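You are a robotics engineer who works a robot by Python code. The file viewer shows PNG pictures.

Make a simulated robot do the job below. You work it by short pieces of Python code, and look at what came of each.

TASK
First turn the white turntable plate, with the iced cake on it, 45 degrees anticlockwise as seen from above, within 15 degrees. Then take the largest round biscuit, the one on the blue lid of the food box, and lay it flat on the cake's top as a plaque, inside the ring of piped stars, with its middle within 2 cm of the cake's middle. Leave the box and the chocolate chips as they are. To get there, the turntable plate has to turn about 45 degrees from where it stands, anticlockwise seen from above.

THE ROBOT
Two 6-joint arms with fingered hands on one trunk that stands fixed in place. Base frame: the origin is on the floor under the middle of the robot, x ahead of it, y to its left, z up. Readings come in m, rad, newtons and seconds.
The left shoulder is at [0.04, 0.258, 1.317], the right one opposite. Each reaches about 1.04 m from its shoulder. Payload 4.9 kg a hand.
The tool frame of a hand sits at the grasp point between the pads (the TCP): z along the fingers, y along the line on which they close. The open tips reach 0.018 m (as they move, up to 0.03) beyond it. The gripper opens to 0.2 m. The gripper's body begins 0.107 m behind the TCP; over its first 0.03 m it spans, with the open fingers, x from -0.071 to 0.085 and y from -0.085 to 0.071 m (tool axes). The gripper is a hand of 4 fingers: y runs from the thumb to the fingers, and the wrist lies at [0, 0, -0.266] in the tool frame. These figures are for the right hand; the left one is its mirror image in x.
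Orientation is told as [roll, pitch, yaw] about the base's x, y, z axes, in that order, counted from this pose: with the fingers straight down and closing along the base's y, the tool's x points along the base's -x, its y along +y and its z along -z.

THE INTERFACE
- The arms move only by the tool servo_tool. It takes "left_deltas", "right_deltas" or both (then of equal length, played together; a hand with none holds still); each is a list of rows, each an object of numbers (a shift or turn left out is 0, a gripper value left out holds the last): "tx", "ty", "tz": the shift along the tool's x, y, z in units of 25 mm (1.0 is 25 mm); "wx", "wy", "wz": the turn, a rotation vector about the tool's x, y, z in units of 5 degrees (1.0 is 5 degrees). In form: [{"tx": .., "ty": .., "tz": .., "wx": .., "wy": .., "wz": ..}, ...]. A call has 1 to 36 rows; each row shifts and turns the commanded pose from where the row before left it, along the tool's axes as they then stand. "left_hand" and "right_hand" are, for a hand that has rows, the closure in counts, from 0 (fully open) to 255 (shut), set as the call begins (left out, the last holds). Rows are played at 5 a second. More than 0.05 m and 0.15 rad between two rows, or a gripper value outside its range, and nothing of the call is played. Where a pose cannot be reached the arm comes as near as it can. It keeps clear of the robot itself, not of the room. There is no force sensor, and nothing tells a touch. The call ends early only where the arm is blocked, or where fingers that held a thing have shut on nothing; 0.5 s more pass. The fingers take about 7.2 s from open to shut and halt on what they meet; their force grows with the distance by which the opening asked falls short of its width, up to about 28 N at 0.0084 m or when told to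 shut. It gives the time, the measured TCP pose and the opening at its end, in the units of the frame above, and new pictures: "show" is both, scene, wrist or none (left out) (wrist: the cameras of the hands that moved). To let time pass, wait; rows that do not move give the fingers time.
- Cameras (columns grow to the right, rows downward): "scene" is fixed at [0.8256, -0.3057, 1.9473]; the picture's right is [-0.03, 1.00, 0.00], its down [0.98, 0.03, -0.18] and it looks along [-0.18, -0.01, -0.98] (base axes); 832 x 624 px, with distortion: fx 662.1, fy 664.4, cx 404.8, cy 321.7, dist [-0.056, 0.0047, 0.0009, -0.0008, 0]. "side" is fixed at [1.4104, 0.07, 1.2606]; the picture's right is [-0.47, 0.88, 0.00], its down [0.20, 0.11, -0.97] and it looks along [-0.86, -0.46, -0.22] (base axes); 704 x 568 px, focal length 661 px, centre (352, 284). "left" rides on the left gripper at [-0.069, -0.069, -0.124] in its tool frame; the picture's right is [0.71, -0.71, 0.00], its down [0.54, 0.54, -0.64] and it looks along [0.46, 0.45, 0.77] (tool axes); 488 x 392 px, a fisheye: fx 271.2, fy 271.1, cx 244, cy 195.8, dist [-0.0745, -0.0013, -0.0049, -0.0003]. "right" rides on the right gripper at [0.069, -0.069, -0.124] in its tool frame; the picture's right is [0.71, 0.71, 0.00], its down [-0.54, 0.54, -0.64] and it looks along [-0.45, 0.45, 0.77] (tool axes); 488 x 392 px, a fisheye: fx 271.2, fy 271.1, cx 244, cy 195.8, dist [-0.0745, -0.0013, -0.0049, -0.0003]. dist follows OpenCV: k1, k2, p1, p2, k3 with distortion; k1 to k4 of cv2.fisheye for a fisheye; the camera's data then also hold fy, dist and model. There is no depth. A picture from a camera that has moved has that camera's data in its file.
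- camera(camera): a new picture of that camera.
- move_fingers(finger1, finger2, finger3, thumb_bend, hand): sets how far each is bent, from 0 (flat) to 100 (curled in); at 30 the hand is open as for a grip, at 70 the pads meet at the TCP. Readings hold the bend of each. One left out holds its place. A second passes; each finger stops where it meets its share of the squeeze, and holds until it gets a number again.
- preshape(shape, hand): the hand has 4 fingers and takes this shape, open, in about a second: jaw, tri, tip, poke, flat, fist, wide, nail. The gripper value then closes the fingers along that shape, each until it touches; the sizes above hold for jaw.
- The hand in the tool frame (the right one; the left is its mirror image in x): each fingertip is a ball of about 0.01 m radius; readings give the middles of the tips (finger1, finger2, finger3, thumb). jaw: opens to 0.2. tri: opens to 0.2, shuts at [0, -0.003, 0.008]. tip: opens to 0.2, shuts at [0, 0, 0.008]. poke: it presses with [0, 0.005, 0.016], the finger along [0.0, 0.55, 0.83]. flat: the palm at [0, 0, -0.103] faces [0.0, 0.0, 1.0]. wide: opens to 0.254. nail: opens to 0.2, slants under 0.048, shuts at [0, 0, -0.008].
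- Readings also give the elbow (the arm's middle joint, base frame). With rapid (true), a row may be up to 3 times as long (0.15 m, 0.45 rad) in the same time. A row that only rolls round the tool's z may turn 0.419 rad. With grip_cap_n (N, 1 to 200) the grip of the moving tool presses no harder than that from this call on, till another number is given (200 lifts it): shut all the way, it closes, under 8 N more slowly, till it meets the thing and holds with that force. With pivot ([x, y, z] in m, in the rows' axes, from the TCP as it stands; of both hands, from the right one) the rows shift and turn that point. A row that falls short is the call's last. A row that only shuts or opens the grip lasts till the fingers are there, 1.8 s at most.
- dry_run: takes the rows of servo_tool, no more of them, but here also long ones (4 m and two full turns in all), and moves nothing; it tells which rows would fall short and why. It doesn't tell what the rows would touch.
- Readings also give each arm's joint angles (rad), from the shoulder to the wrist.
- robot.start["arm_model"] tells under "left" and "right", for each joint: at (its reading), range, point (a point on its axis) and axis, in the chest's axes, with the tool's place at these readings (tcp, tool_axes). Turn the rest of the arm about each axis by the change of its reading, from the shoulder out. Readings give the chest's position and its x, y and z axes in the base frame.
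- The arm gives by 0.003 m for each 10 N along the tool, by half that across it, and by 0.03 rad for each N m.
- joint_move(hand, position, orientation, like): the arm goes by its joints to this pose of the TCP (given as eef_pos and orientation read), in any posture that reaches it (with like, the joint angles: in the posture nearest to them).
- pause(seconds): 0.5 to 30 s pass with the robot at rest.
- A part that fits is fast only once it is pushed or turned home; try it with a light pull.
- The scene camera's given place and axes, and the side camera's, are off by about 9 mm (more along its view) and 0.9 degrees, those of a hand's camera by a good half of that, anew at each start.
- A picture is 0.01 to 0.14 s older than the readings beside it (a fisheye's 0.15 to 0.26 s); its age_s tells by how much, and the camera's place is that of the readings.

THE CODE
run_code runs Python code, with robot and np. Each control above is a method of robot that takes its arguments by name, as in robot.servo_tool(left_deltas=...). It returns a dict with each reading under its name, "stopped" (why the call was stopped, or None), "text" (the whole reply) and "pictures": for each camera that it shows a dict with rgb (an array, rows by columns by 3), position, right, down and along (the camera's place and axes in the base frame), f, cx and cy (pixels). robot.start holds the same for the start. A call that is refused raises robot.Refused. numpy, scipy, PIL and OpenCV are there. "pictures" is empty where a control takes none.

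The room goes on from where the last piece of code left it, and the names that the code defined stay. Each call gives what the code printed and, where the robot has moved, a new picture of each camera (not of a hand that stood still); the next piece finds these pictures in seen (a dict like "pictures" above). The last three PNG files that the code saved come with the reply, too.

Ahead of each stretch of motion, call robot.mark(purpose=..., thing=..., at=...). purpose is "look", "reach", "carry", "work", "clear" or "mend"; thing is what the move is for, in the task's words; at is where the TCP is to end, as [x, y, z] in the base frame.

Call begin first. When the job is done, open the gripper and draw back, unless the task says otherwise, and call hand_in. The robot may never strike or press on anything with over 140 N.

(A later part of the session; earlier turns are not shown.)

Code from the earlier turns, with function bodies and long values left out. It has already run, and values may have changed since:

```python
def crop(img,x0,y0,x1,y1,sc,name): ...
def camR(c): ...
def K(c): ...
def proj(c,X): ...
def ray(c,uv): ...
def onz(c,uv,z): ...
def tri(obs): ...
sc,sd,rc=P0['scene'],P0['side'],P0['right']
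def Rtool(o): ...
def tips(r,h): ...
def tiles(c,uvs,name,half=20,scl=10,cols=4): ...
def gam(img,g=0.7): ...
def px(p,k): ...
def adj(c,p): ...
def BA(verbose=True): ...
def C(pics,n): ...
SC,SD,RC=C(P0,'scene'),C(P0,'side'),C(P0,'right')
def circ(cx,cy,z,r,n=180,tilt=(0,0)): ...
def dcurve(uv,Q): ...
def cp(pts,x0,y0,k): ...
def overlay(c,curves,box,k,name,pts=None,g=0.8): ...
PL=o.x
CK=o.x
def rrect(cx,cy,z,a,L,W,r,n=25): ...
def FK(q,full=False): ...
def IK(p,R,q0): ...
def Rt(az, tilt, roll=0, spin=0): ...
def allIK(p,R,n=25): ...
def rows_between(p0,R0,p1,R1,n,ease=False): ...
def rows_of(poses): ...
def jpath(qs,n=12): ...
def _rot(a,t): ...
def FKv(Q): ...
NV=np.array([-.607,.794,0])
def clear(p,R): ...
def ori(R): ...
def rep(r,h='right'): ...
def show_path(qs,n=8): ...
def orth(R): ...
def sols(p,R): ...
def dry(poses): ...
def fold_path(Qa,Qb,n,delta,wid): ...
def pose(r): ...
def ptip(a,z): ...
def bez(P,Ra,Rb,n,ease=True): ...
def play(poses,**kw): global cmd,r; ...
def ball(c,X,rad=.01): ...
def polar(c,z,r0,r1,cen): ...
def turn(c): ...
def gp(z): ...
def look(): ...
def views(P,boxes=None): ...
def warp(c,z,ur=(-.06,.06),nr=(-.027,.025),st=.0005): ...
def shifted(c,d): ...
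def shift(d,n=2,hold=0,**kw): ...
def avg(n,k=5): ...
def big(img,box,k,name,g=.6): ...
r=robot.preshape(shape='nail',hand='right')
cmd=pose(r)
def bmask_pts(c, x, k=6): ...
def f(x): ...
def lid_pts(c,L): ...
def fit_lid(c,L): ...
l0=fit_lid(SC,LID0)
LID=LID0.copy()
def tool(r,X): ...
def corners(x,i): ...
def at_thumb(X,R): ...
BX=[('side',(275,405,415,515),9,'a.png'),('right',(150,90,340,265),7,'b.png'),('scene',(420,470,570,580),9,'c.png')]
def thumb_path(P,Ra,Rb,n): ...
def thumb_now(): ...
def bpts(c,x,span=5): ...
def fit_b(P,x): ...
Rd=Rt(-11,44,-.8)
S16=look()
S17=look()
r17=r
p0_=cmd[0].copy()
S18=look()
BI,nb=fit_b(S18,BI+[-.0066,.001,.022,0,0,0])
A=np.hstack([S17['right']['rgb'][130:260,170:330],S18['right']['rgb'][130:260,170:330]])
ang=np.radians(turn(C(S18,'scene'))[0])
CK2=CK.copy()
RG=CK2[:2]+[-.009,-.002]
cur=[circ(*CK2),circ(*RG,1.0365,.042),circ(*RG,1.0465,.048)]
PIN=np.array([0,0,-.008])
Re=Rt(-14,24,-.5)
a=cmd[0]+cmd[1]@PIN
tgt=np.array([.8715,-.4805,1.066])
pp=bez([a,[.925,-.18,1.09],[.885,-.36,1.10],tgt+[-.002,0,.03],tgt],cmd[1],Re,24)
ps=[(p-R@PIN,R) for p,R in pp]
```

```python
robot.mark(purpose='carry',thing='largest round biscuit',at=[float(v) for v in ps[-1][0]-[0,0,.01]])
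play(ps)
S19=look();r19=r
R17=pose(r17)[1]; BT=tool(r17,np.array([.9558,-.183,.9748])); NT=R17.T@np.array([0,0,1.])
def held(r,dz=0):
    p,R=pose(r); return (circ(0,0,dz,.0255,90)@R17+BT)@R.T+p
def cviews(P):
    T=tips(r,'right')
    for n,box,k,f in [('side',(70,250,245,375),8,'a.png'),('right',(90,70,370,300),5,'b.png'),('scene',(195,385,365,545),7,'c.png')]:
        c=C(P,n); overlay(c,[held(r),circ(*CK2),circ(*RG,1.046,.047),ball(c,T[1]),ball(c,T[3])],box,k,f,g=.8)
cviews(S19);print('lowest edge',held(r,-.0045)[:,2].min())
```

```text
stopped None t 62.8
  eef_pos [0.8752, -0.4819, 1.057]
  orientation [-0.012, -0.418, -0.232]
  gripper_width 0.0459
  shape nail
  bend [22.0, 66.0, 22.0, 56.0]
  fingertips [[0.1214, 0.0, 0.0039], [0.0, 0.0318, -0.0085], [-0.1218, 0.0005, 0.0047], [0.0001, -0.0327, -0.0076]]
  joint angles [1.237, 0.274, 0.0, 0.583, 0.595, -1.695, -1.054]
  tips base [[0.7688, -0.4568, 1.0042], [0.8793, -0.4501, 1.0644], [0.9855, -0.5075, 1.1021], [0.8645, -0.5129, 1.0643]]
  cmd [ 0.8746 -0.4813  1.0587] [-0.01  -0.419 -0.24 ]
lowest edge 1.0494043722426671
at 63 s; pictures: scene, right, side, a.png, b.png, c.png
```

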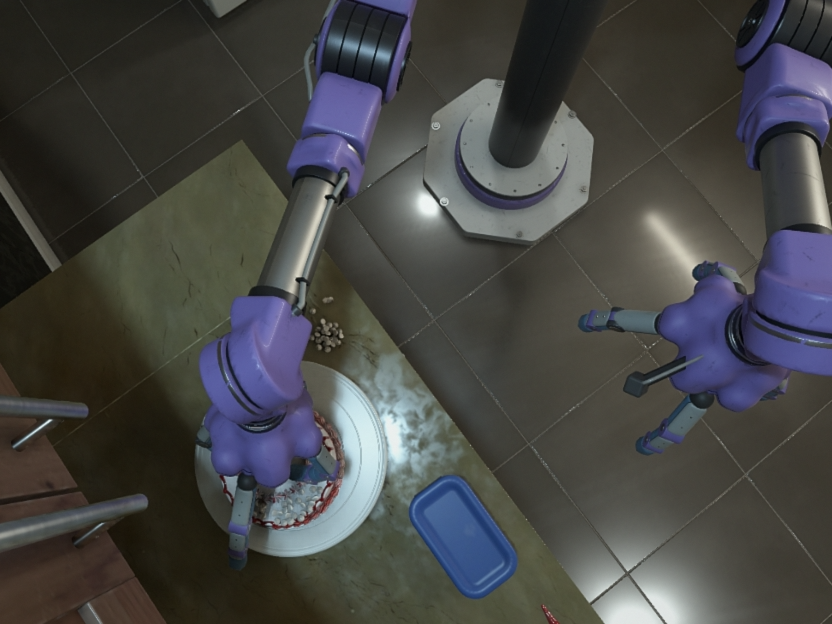

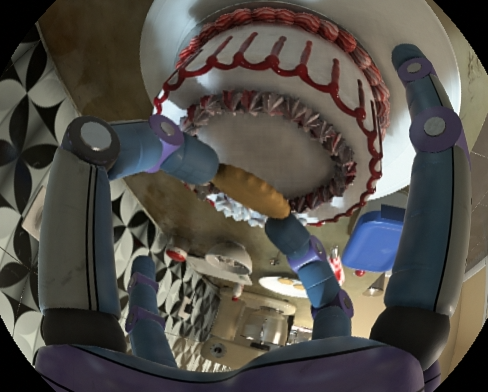

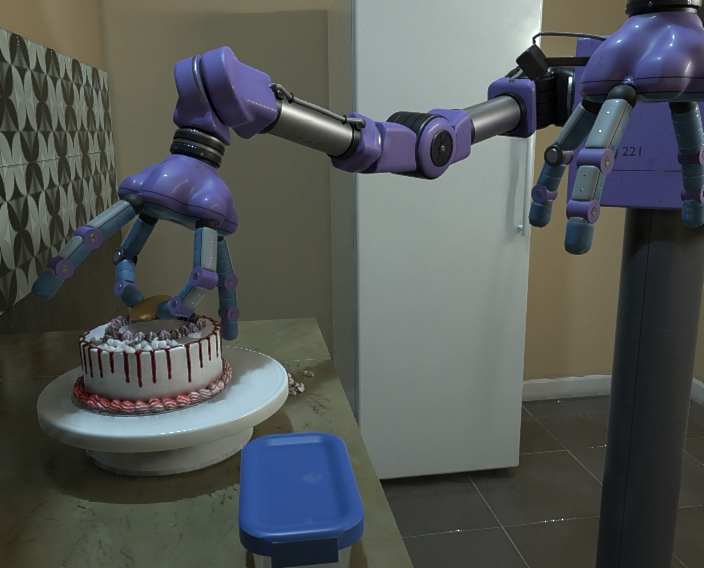

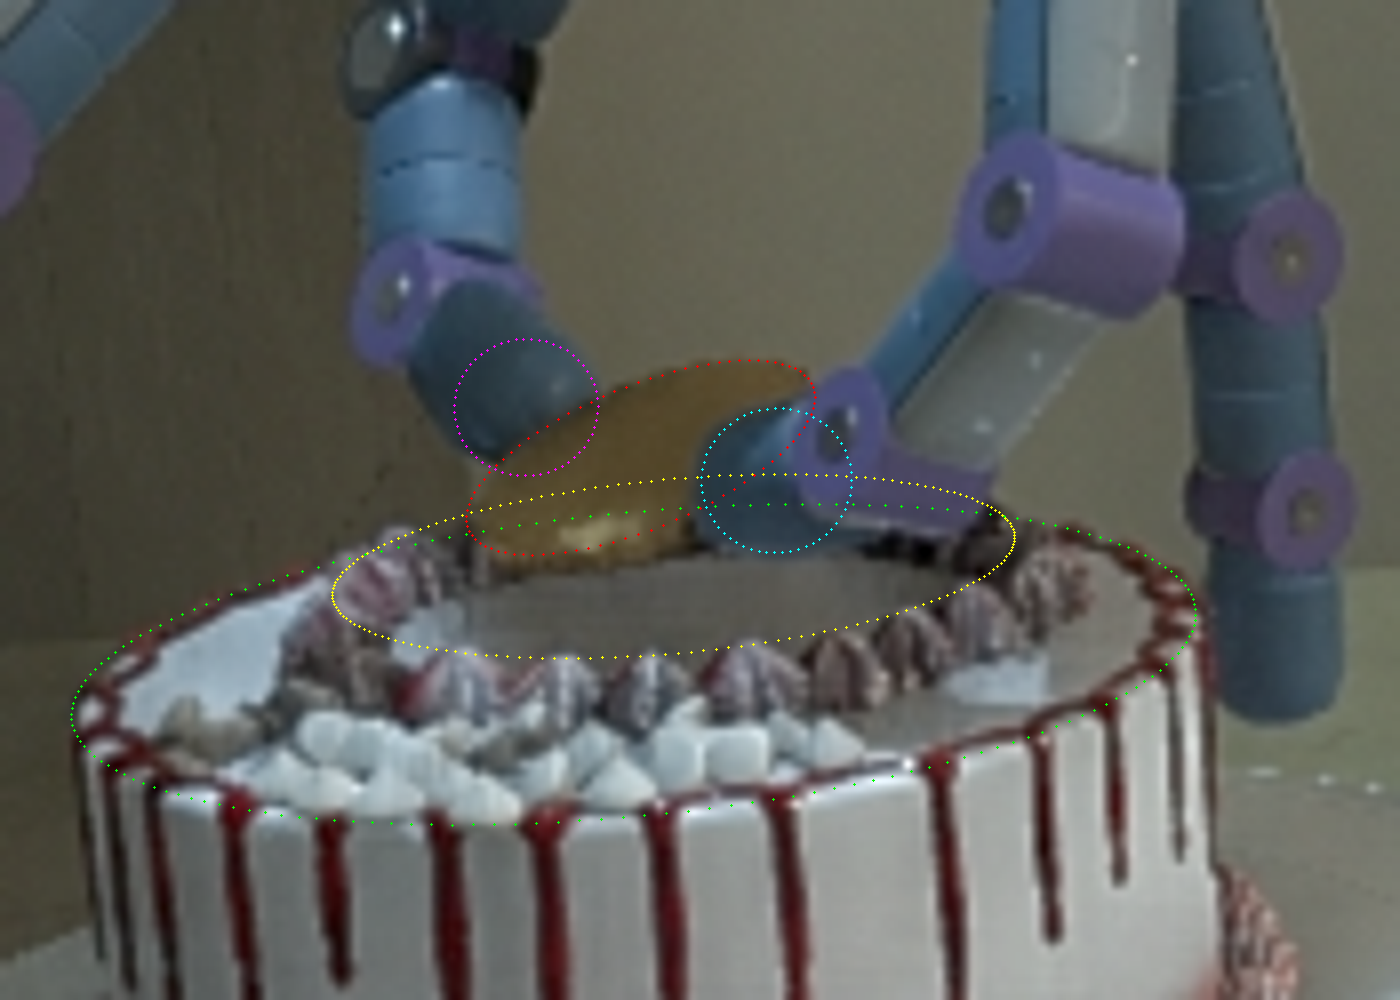

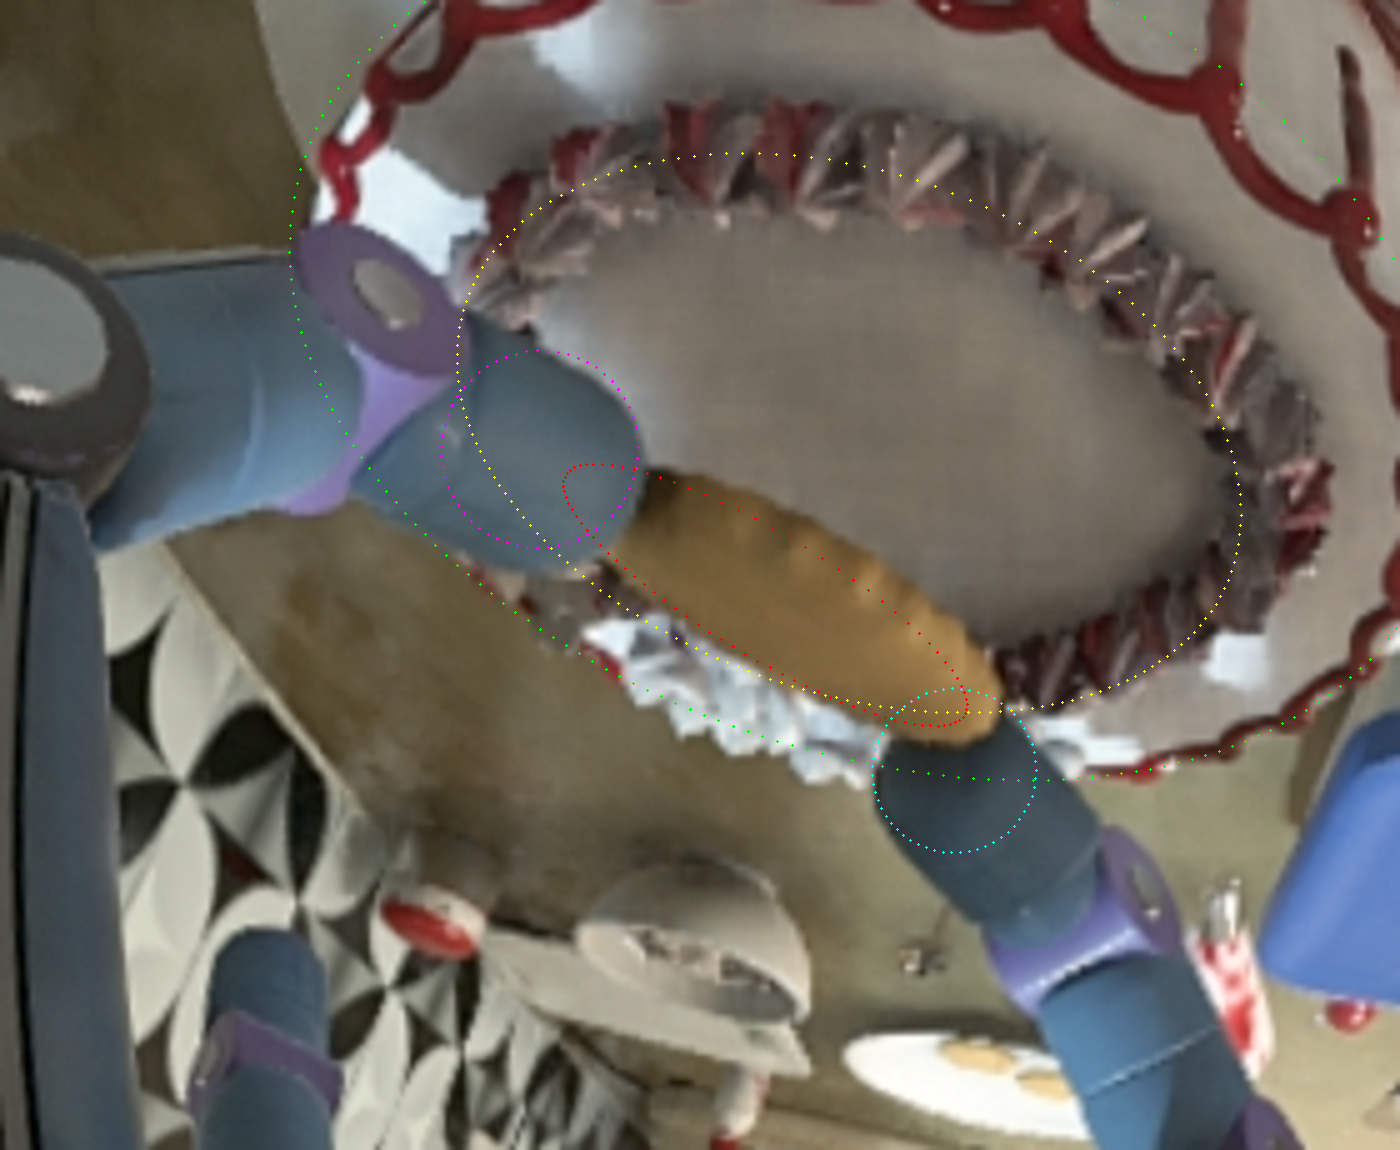

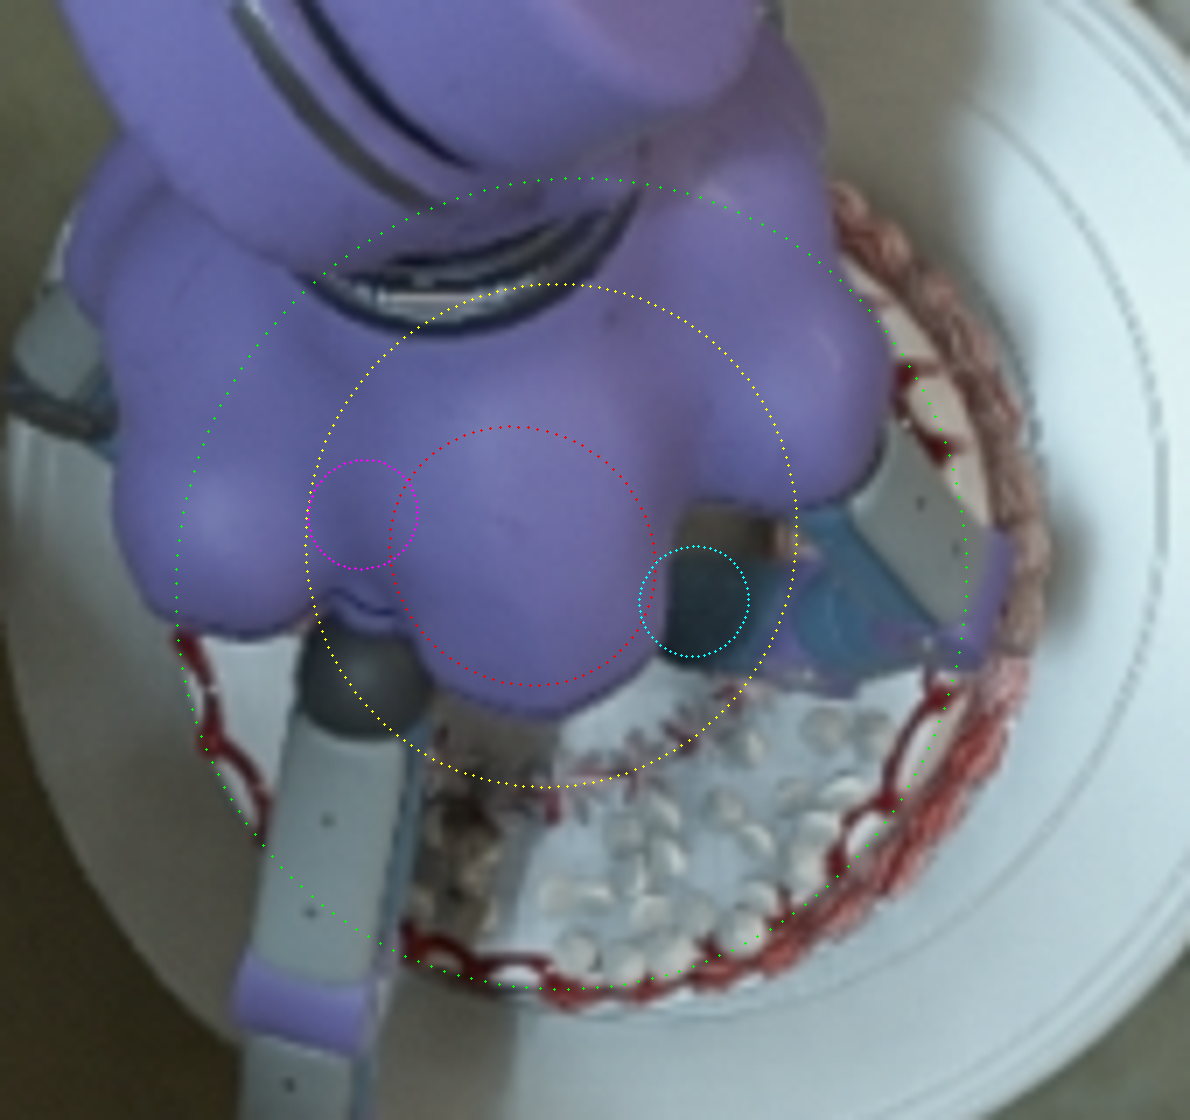

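```python
Rf=Rt(-14,22.5,-.5)
a=cmd[0]+cmd[1]@PIN
ps=[(p-R@PIN,R) for p,R in bez([a,a+[-.0015,.0003,-.0068]],cmd[1],Rf,5)]
robot.mark(purpose='carry',thing='largest round biscuit',at=[float(v) for v in ps[-1][0]])
play(ps);print('lowest edge',held(r,-.0045)[:,2].min())
S20=look();r20=r
shift([0,0,0],4,right_hand=185)
S21=look();r21=r
cviews(S21)
big(S20['side']['rgb'],(70,250,245,375),8,'c.png',.8)
```

```text
stopped None t 64.0
  eef_pos [0.8755, -0.4809, 1.0507]
  orientation [-0.008, -0.392, -0.238]
  gripper_width 0.0458
  shape nail
  bend [22.0, 66.0, 22.0, 56.0]
  fingertips [[0.1214, 0.0, 0.0039], [0.0006, 0.0316, -0.0067], [-0.1218, 0.0005, 0.0047], [0.0001, -0.0327, -0.0076]]
  joint angles [1.267, 0.272, 0.0, 0.517, 0.586, -1.682, -1.065]
  tips base [[0.7679, -0.4548, 1.0007], [0.88, -0.4494, 1.0564], [0.9867, -0.5074, 1.0929], [0.8648, -0.5119, 1.0579]]
  cmd [ 0.873  -0.481   1.0518] [-0.009 -0.393 -0.241]
lowest edge 1.0425923417079699
stopped None t 65.9
  eef_pos [0.8752, -0.4811, 1.0507]
  orientation [-0.009, -0.392, -0.238]
  gripper_width 0.0546
  shape nail
  bend [0.0, 62.0, 0.0, 53.0]
  fingertips [[0.1429, 0.0006, -0.0098], [-0.0004, 0.0379, -0.0027], [-0.1447, -0.0008, -0.0128], [0.0003, -0.0377, -0.0031]]
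  joint angles [1.267, 0.272, 0.0, 0.517, 0.586, -1.682, -1.065]
  tips base [[0.7434, -0.4484, 1.0052], [0.8836, -0.4441, 1.053], [1.0002, -0.5121, 1.1178], [0.8648, -0.5173, 1.0538]]
  cmd [ 0.873  -0.481   1.0518] [-0.009 -0.393 -0.241]
at 66 s; pictures: scene, right, side, a.png, b.png, c.png
```

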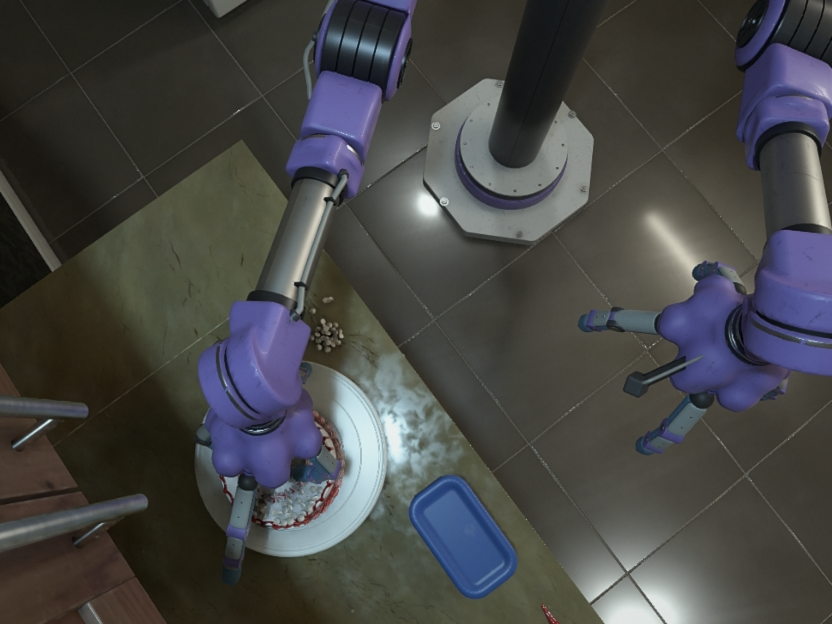

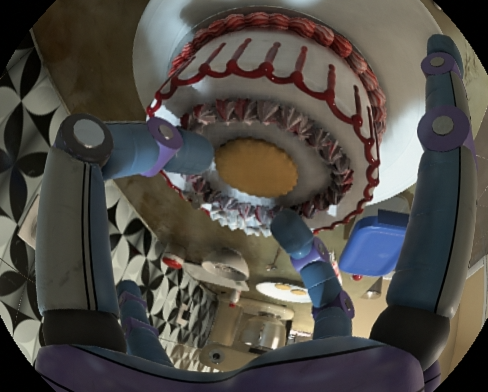

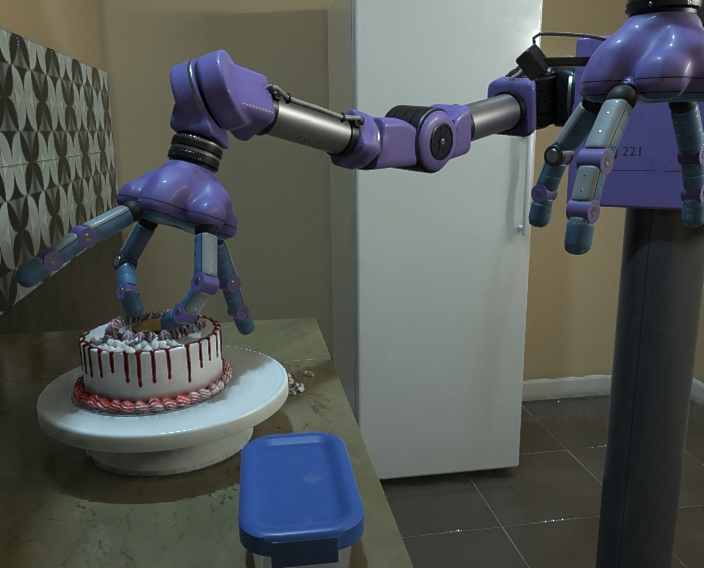

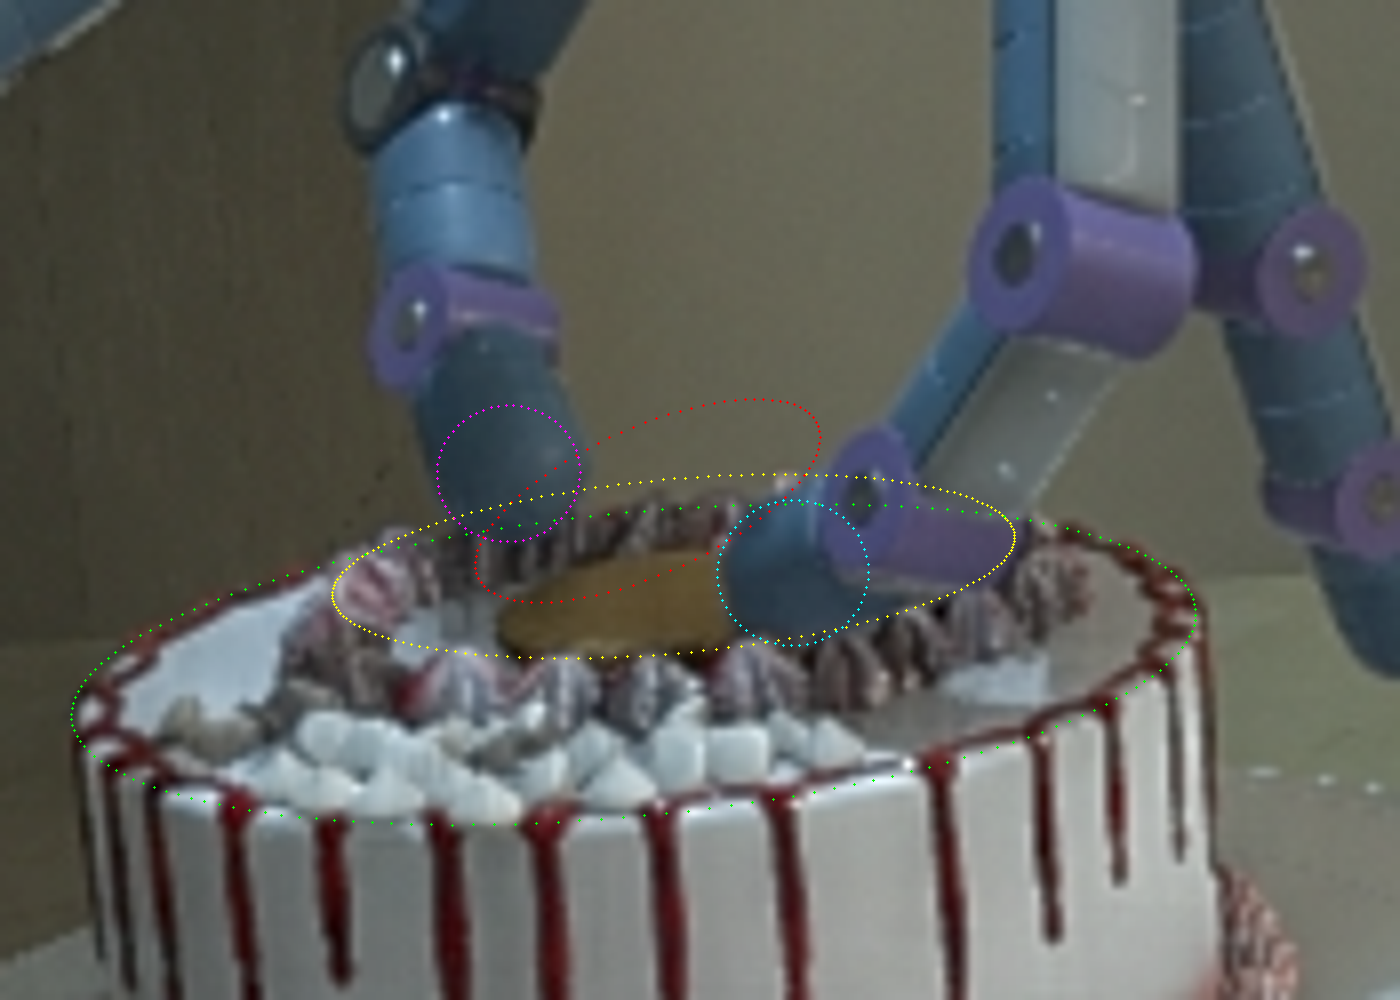

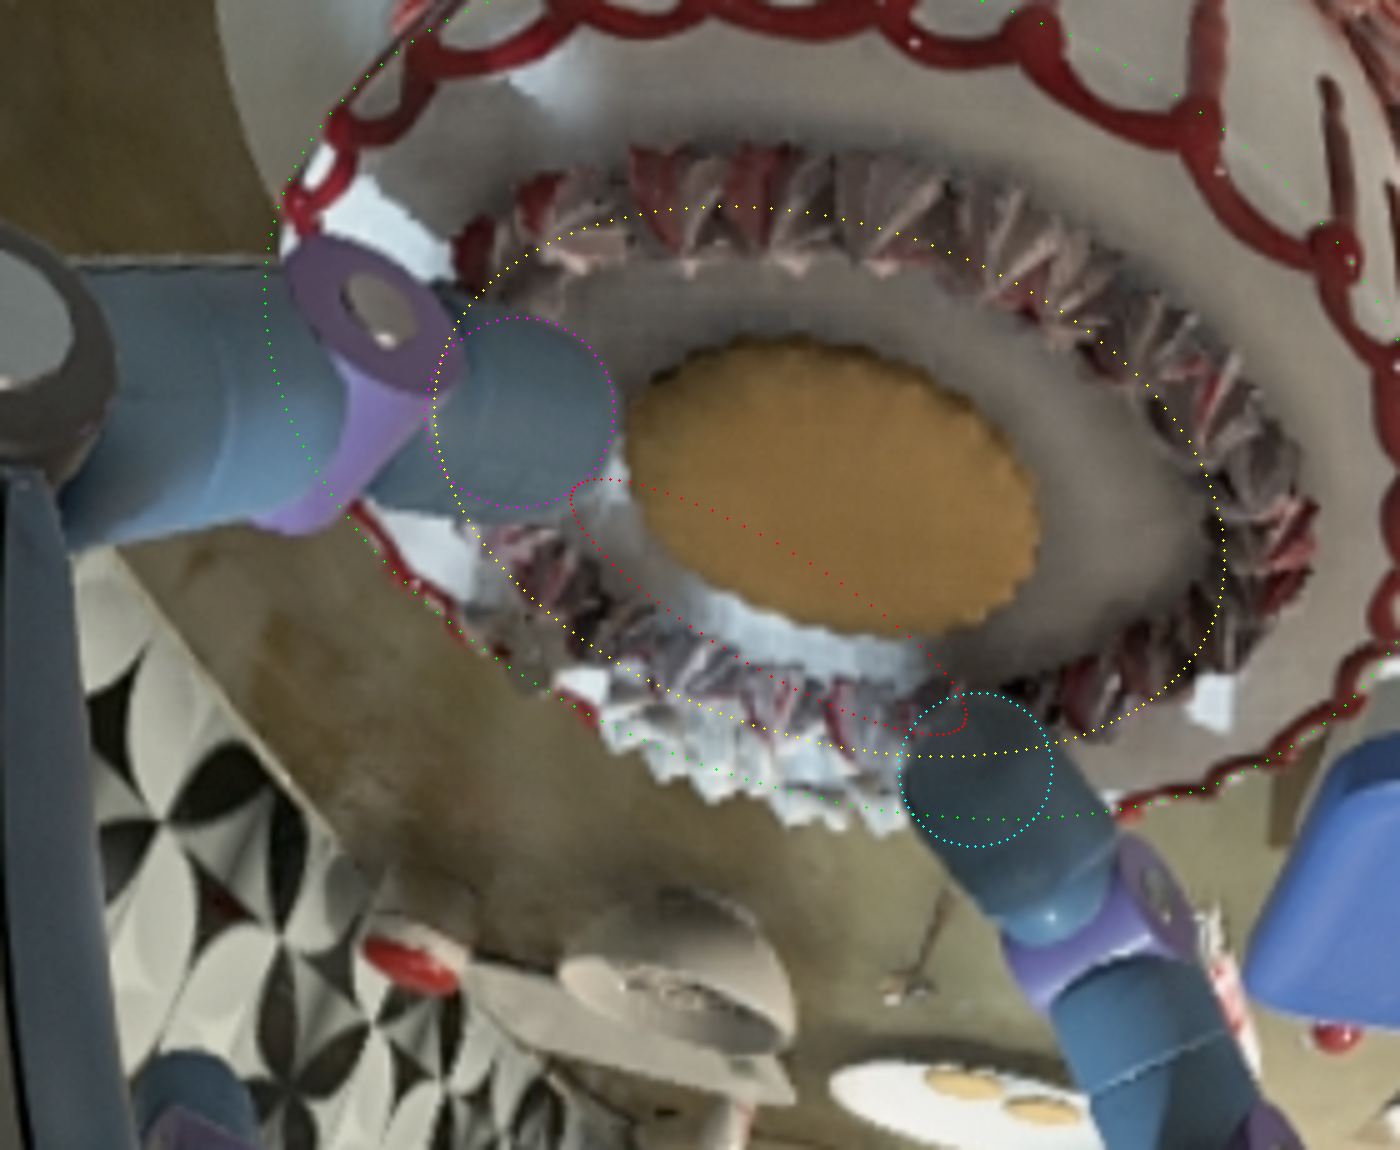

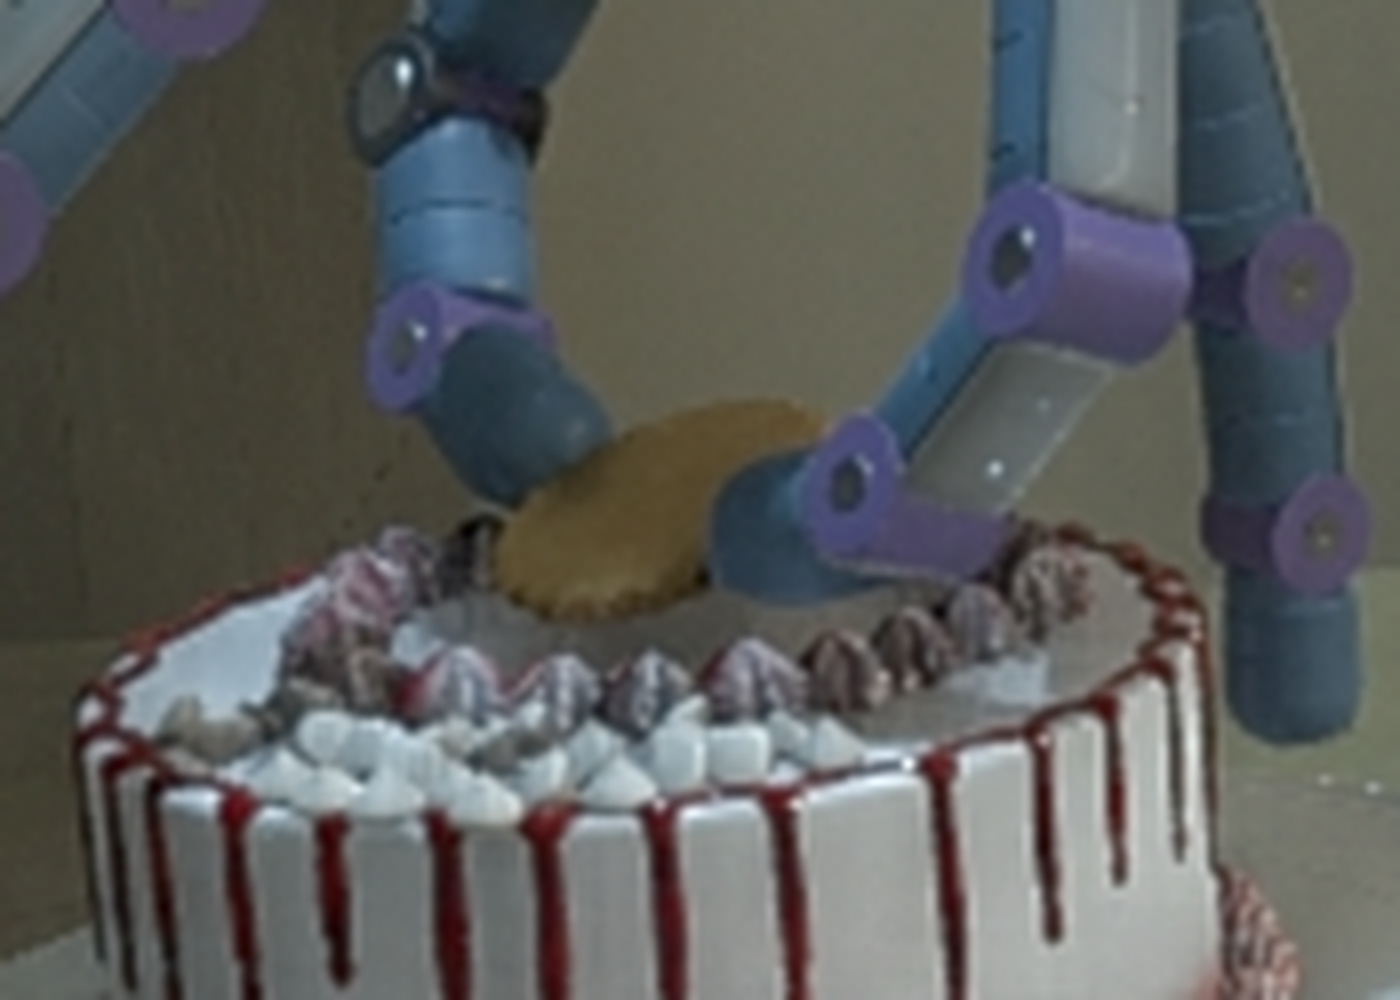

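```python
end=np.array([.66,-.37,1.15])
robot.mark(purpose='clear',thing='largest round biscuit',at=[float(v) for v in end])
p0_=cmd[0].copy()
play([(p0_+np.array([-.1,.03,1])*dz,cmd[1]) for dz in (0,.006,.016,.03)])
play(bez([cmd[0],cmd[0]+[-.025,.01,.05],end],cmd[1],Rt(-14,42),14),right_hand=0,grip_cap_n=200)
S22=look();r22=r
c=C(S22,'scene')
def turn2(c):
    a=polar(SC,1.038,.045,.09,PL);b=polar(c,1.038,.045,.09,PL);a-=a.mean();b-=b.mean()
    sc_=np.array([(np.roll(a,k,1)*b).sum() for k in range(720)])/np.sqrt((a*a).sum()*(b*b).sum())
    return sc_.argmax()*.5,sc_.max()
print('turn',turn2(c))
im=c['rgb'].astype(int); m=((im[...,0]-im[...,2])>30)&((im[...,1]-im[...,2])>25); m[:430]=0;m[495:]=0;m[:,:245]=0;m[:,305:]=0
v,u=np.nonzero(m);B=onz(c,[(u.mean(),v.mean())],1.040)[0];print('biscuit',B,len(u),'off cake middle',np.hypot(*(B[:2]-CK2[:2])))
print('box',fit_lid(c,LID)-l0)
cur=[circ(*CK2),circ(B[0],B[1],1.041,.0255)]
overlay(c,cur,(190,280,400,565),4,'a.png',pts=[CK2[:3]]);overlay(C(S22,'side'),cur,(70,285,245,420),8,'b.png')
big(np.hstack([sc['rgb'][285:365,285:365],c['rgb'][285:365,285:365]]),(0,0,160,80),8,'c.png',.8)
```

```text
stopped None t 67.0
  eef_pos [0.8709, -0.4797, 1.0807]
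  orientation [-0.009, -0.392, -0.238]
  gripper_width 0.0546
  shape nail
  bend [0.0, 62.0, 0.0, 53.0]
  fingertips [[0.1399, 0.0001, -0.0078], [-0.0004, 0.0379, -0.0027], [-0.1463, 0.0002, -0.0131], [0.0003, -0.0377, -0.0031]]
  joint angles [1.283, 0.272, 0.0, 0.564, 0.62, -1.765, -1.026]
  tips base [[0.7424, -0.4484, 1.0345], [0.8793, -0.4427, 1.083], [0.9975, -0.5101, 1.1487], [0.8605, -0.5159, 1.0838]]
  cmd [ 0.87   -0.4801  1.0818] [-0.009 -0.393 -0.241]
stopped None t 70.3
  eef_pos [0.6608, -0.3703, 1.1518]
  orientation [0.005, -0.735, -0.245]
  gripper_width 0.2
  shape nail
  bend [0.0, 30.0, 0.0, 30.0]
  fingertips [[0.1399, 0.0001, -0.0078], [-0.0008, 0.1103, 0.0086], [-0.1463, 0.0002, -0.0131], [-0.0005, -0.1099, 0.0083]]
  joint angles [0.543, 0.332, 0.0, 2.059, 1.086, -2.398, -0.367]
  tips base [[0.5551, -0.3438, 1.0638], [0.6934, -0.2647, 1.1464], [0.7576, -0.3944, 1.2596], [0.6403, -0.4784, 1.1456]]
  cmd [ 0.66 -0.37  1.15] [-0.    -0.733 -0.244]
turn (np.float64(48.5), np.float32(0.6318956))
biscuit [ 0.86907896 -0.48116501  1.04      ] 1030 off cake middle 0.008424084978609546
box [ 0.000389   -0.00278693 -0.01939105]
at 70 s; pictures: scene, right, side, a.png, b.png, c.png
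```

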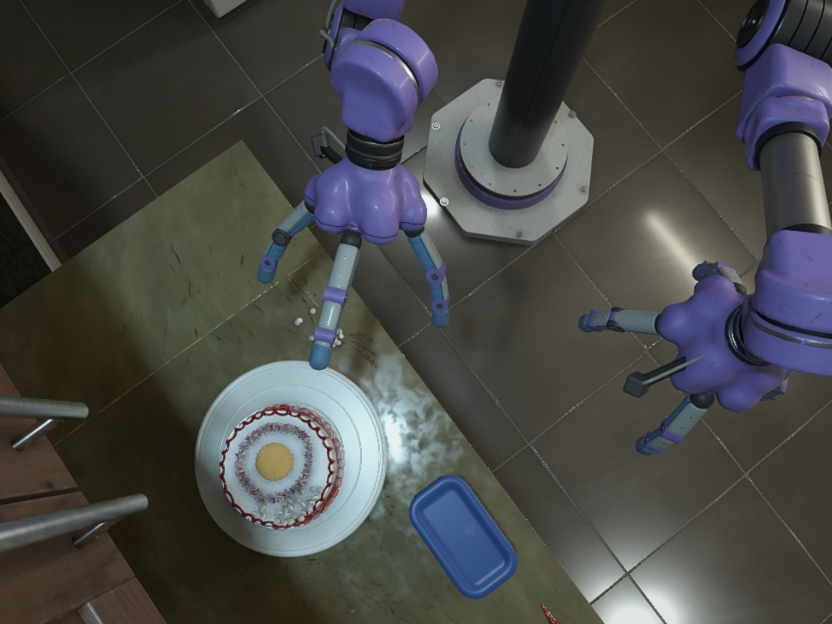

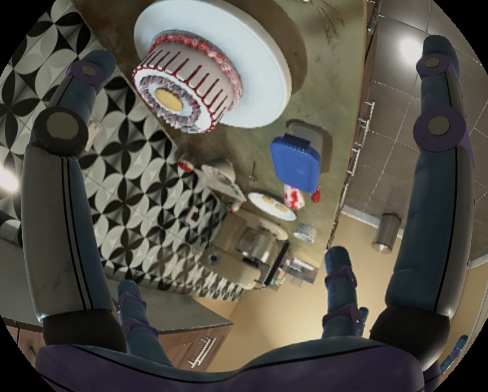

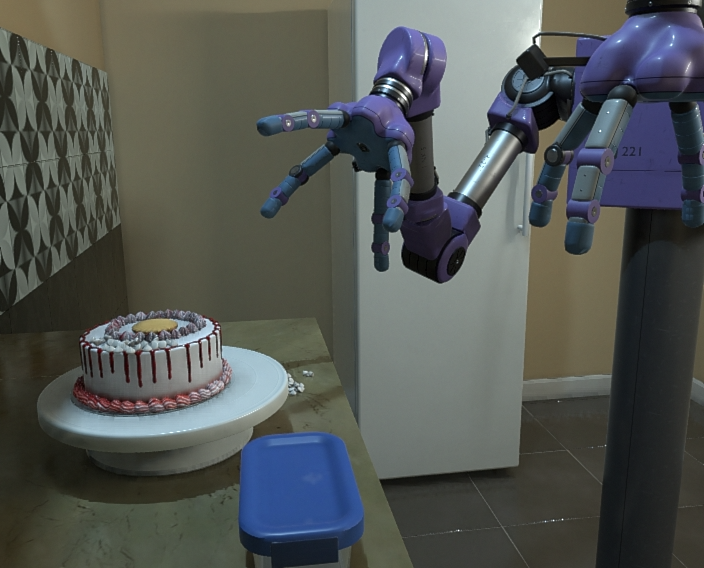

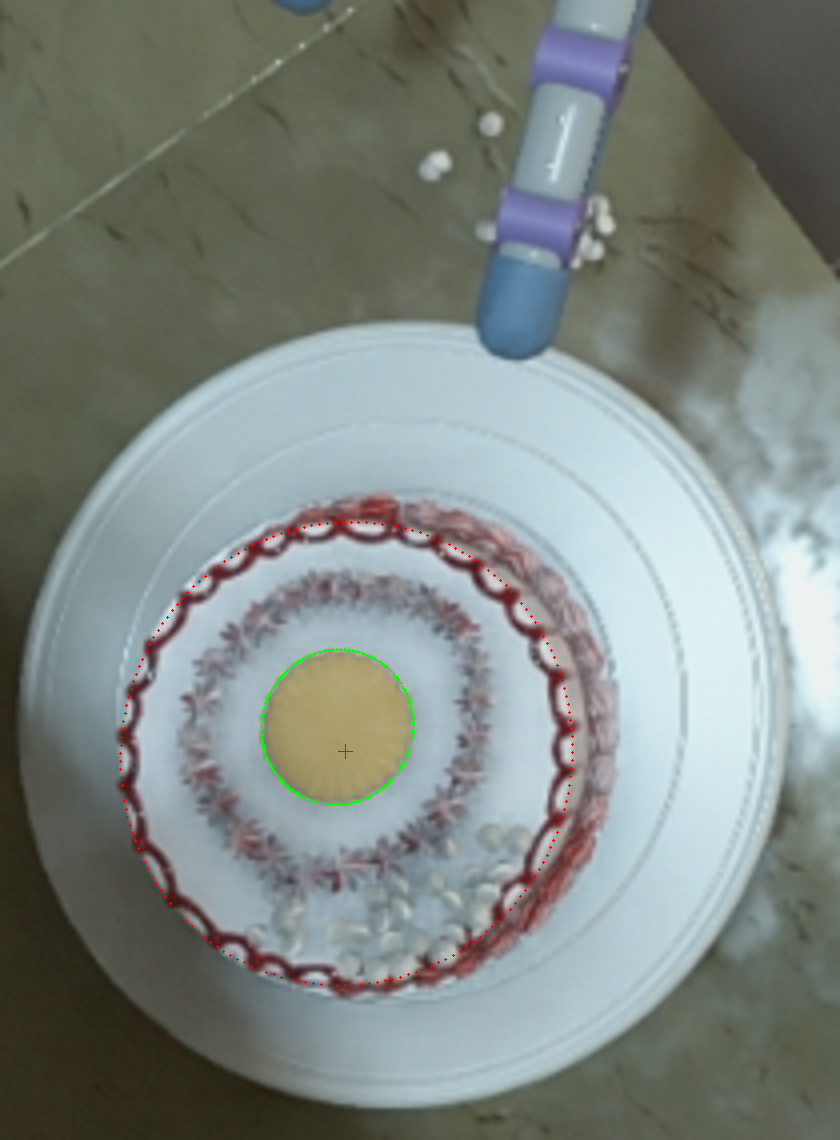

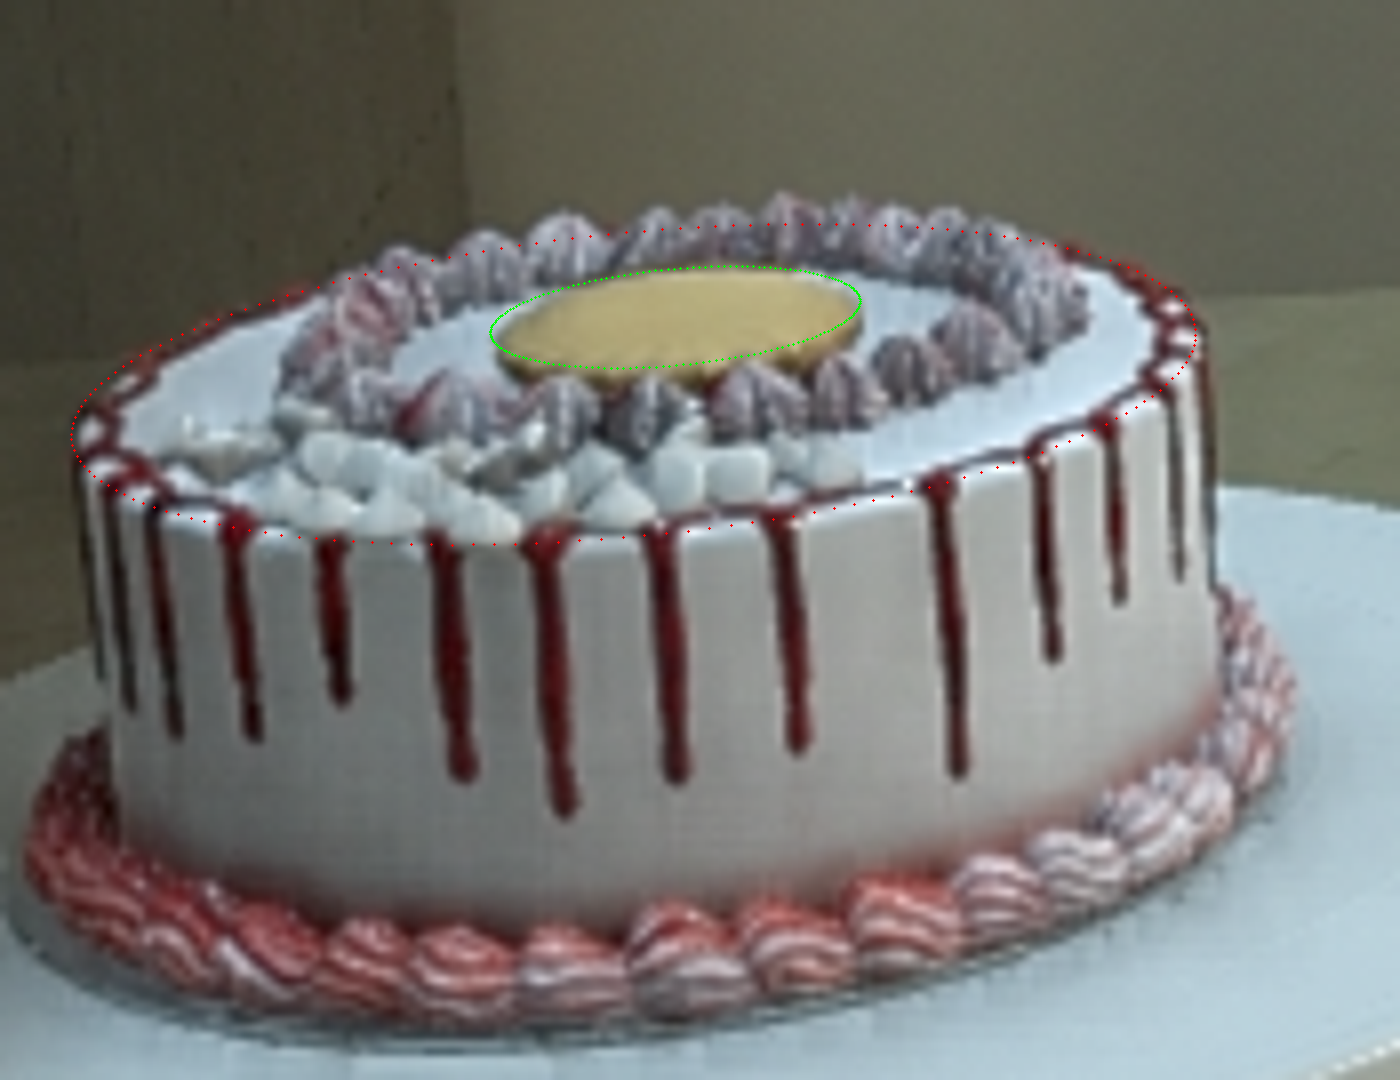

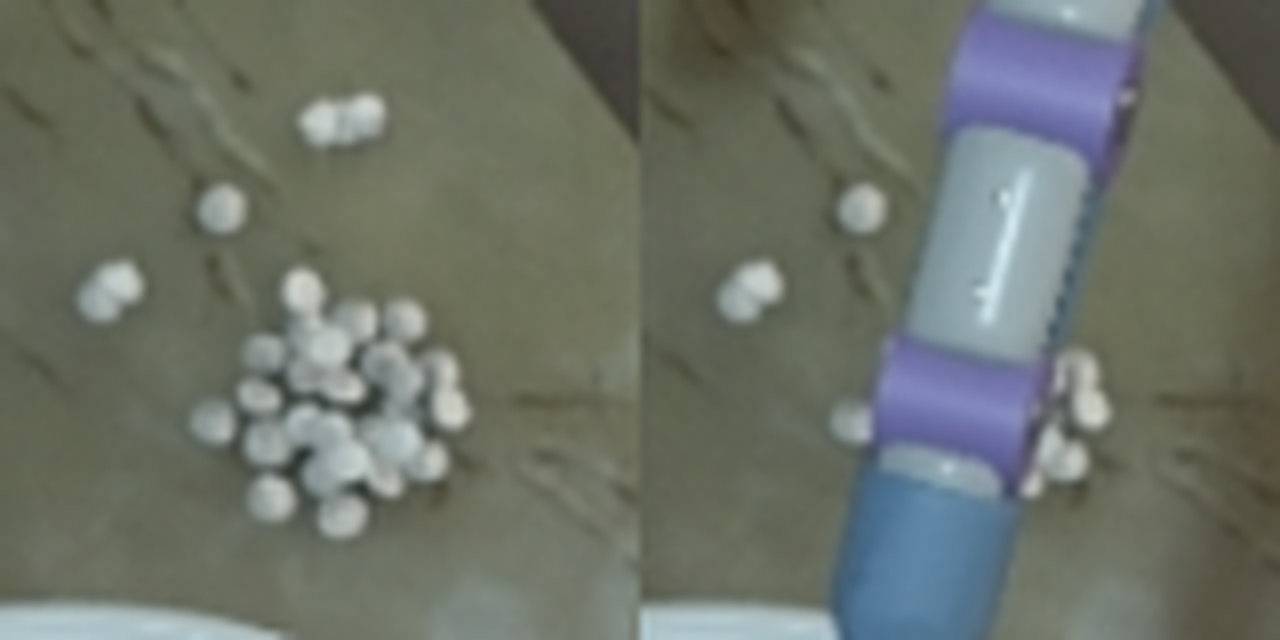

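Request:
hand_in()

```text
Handed in.
```

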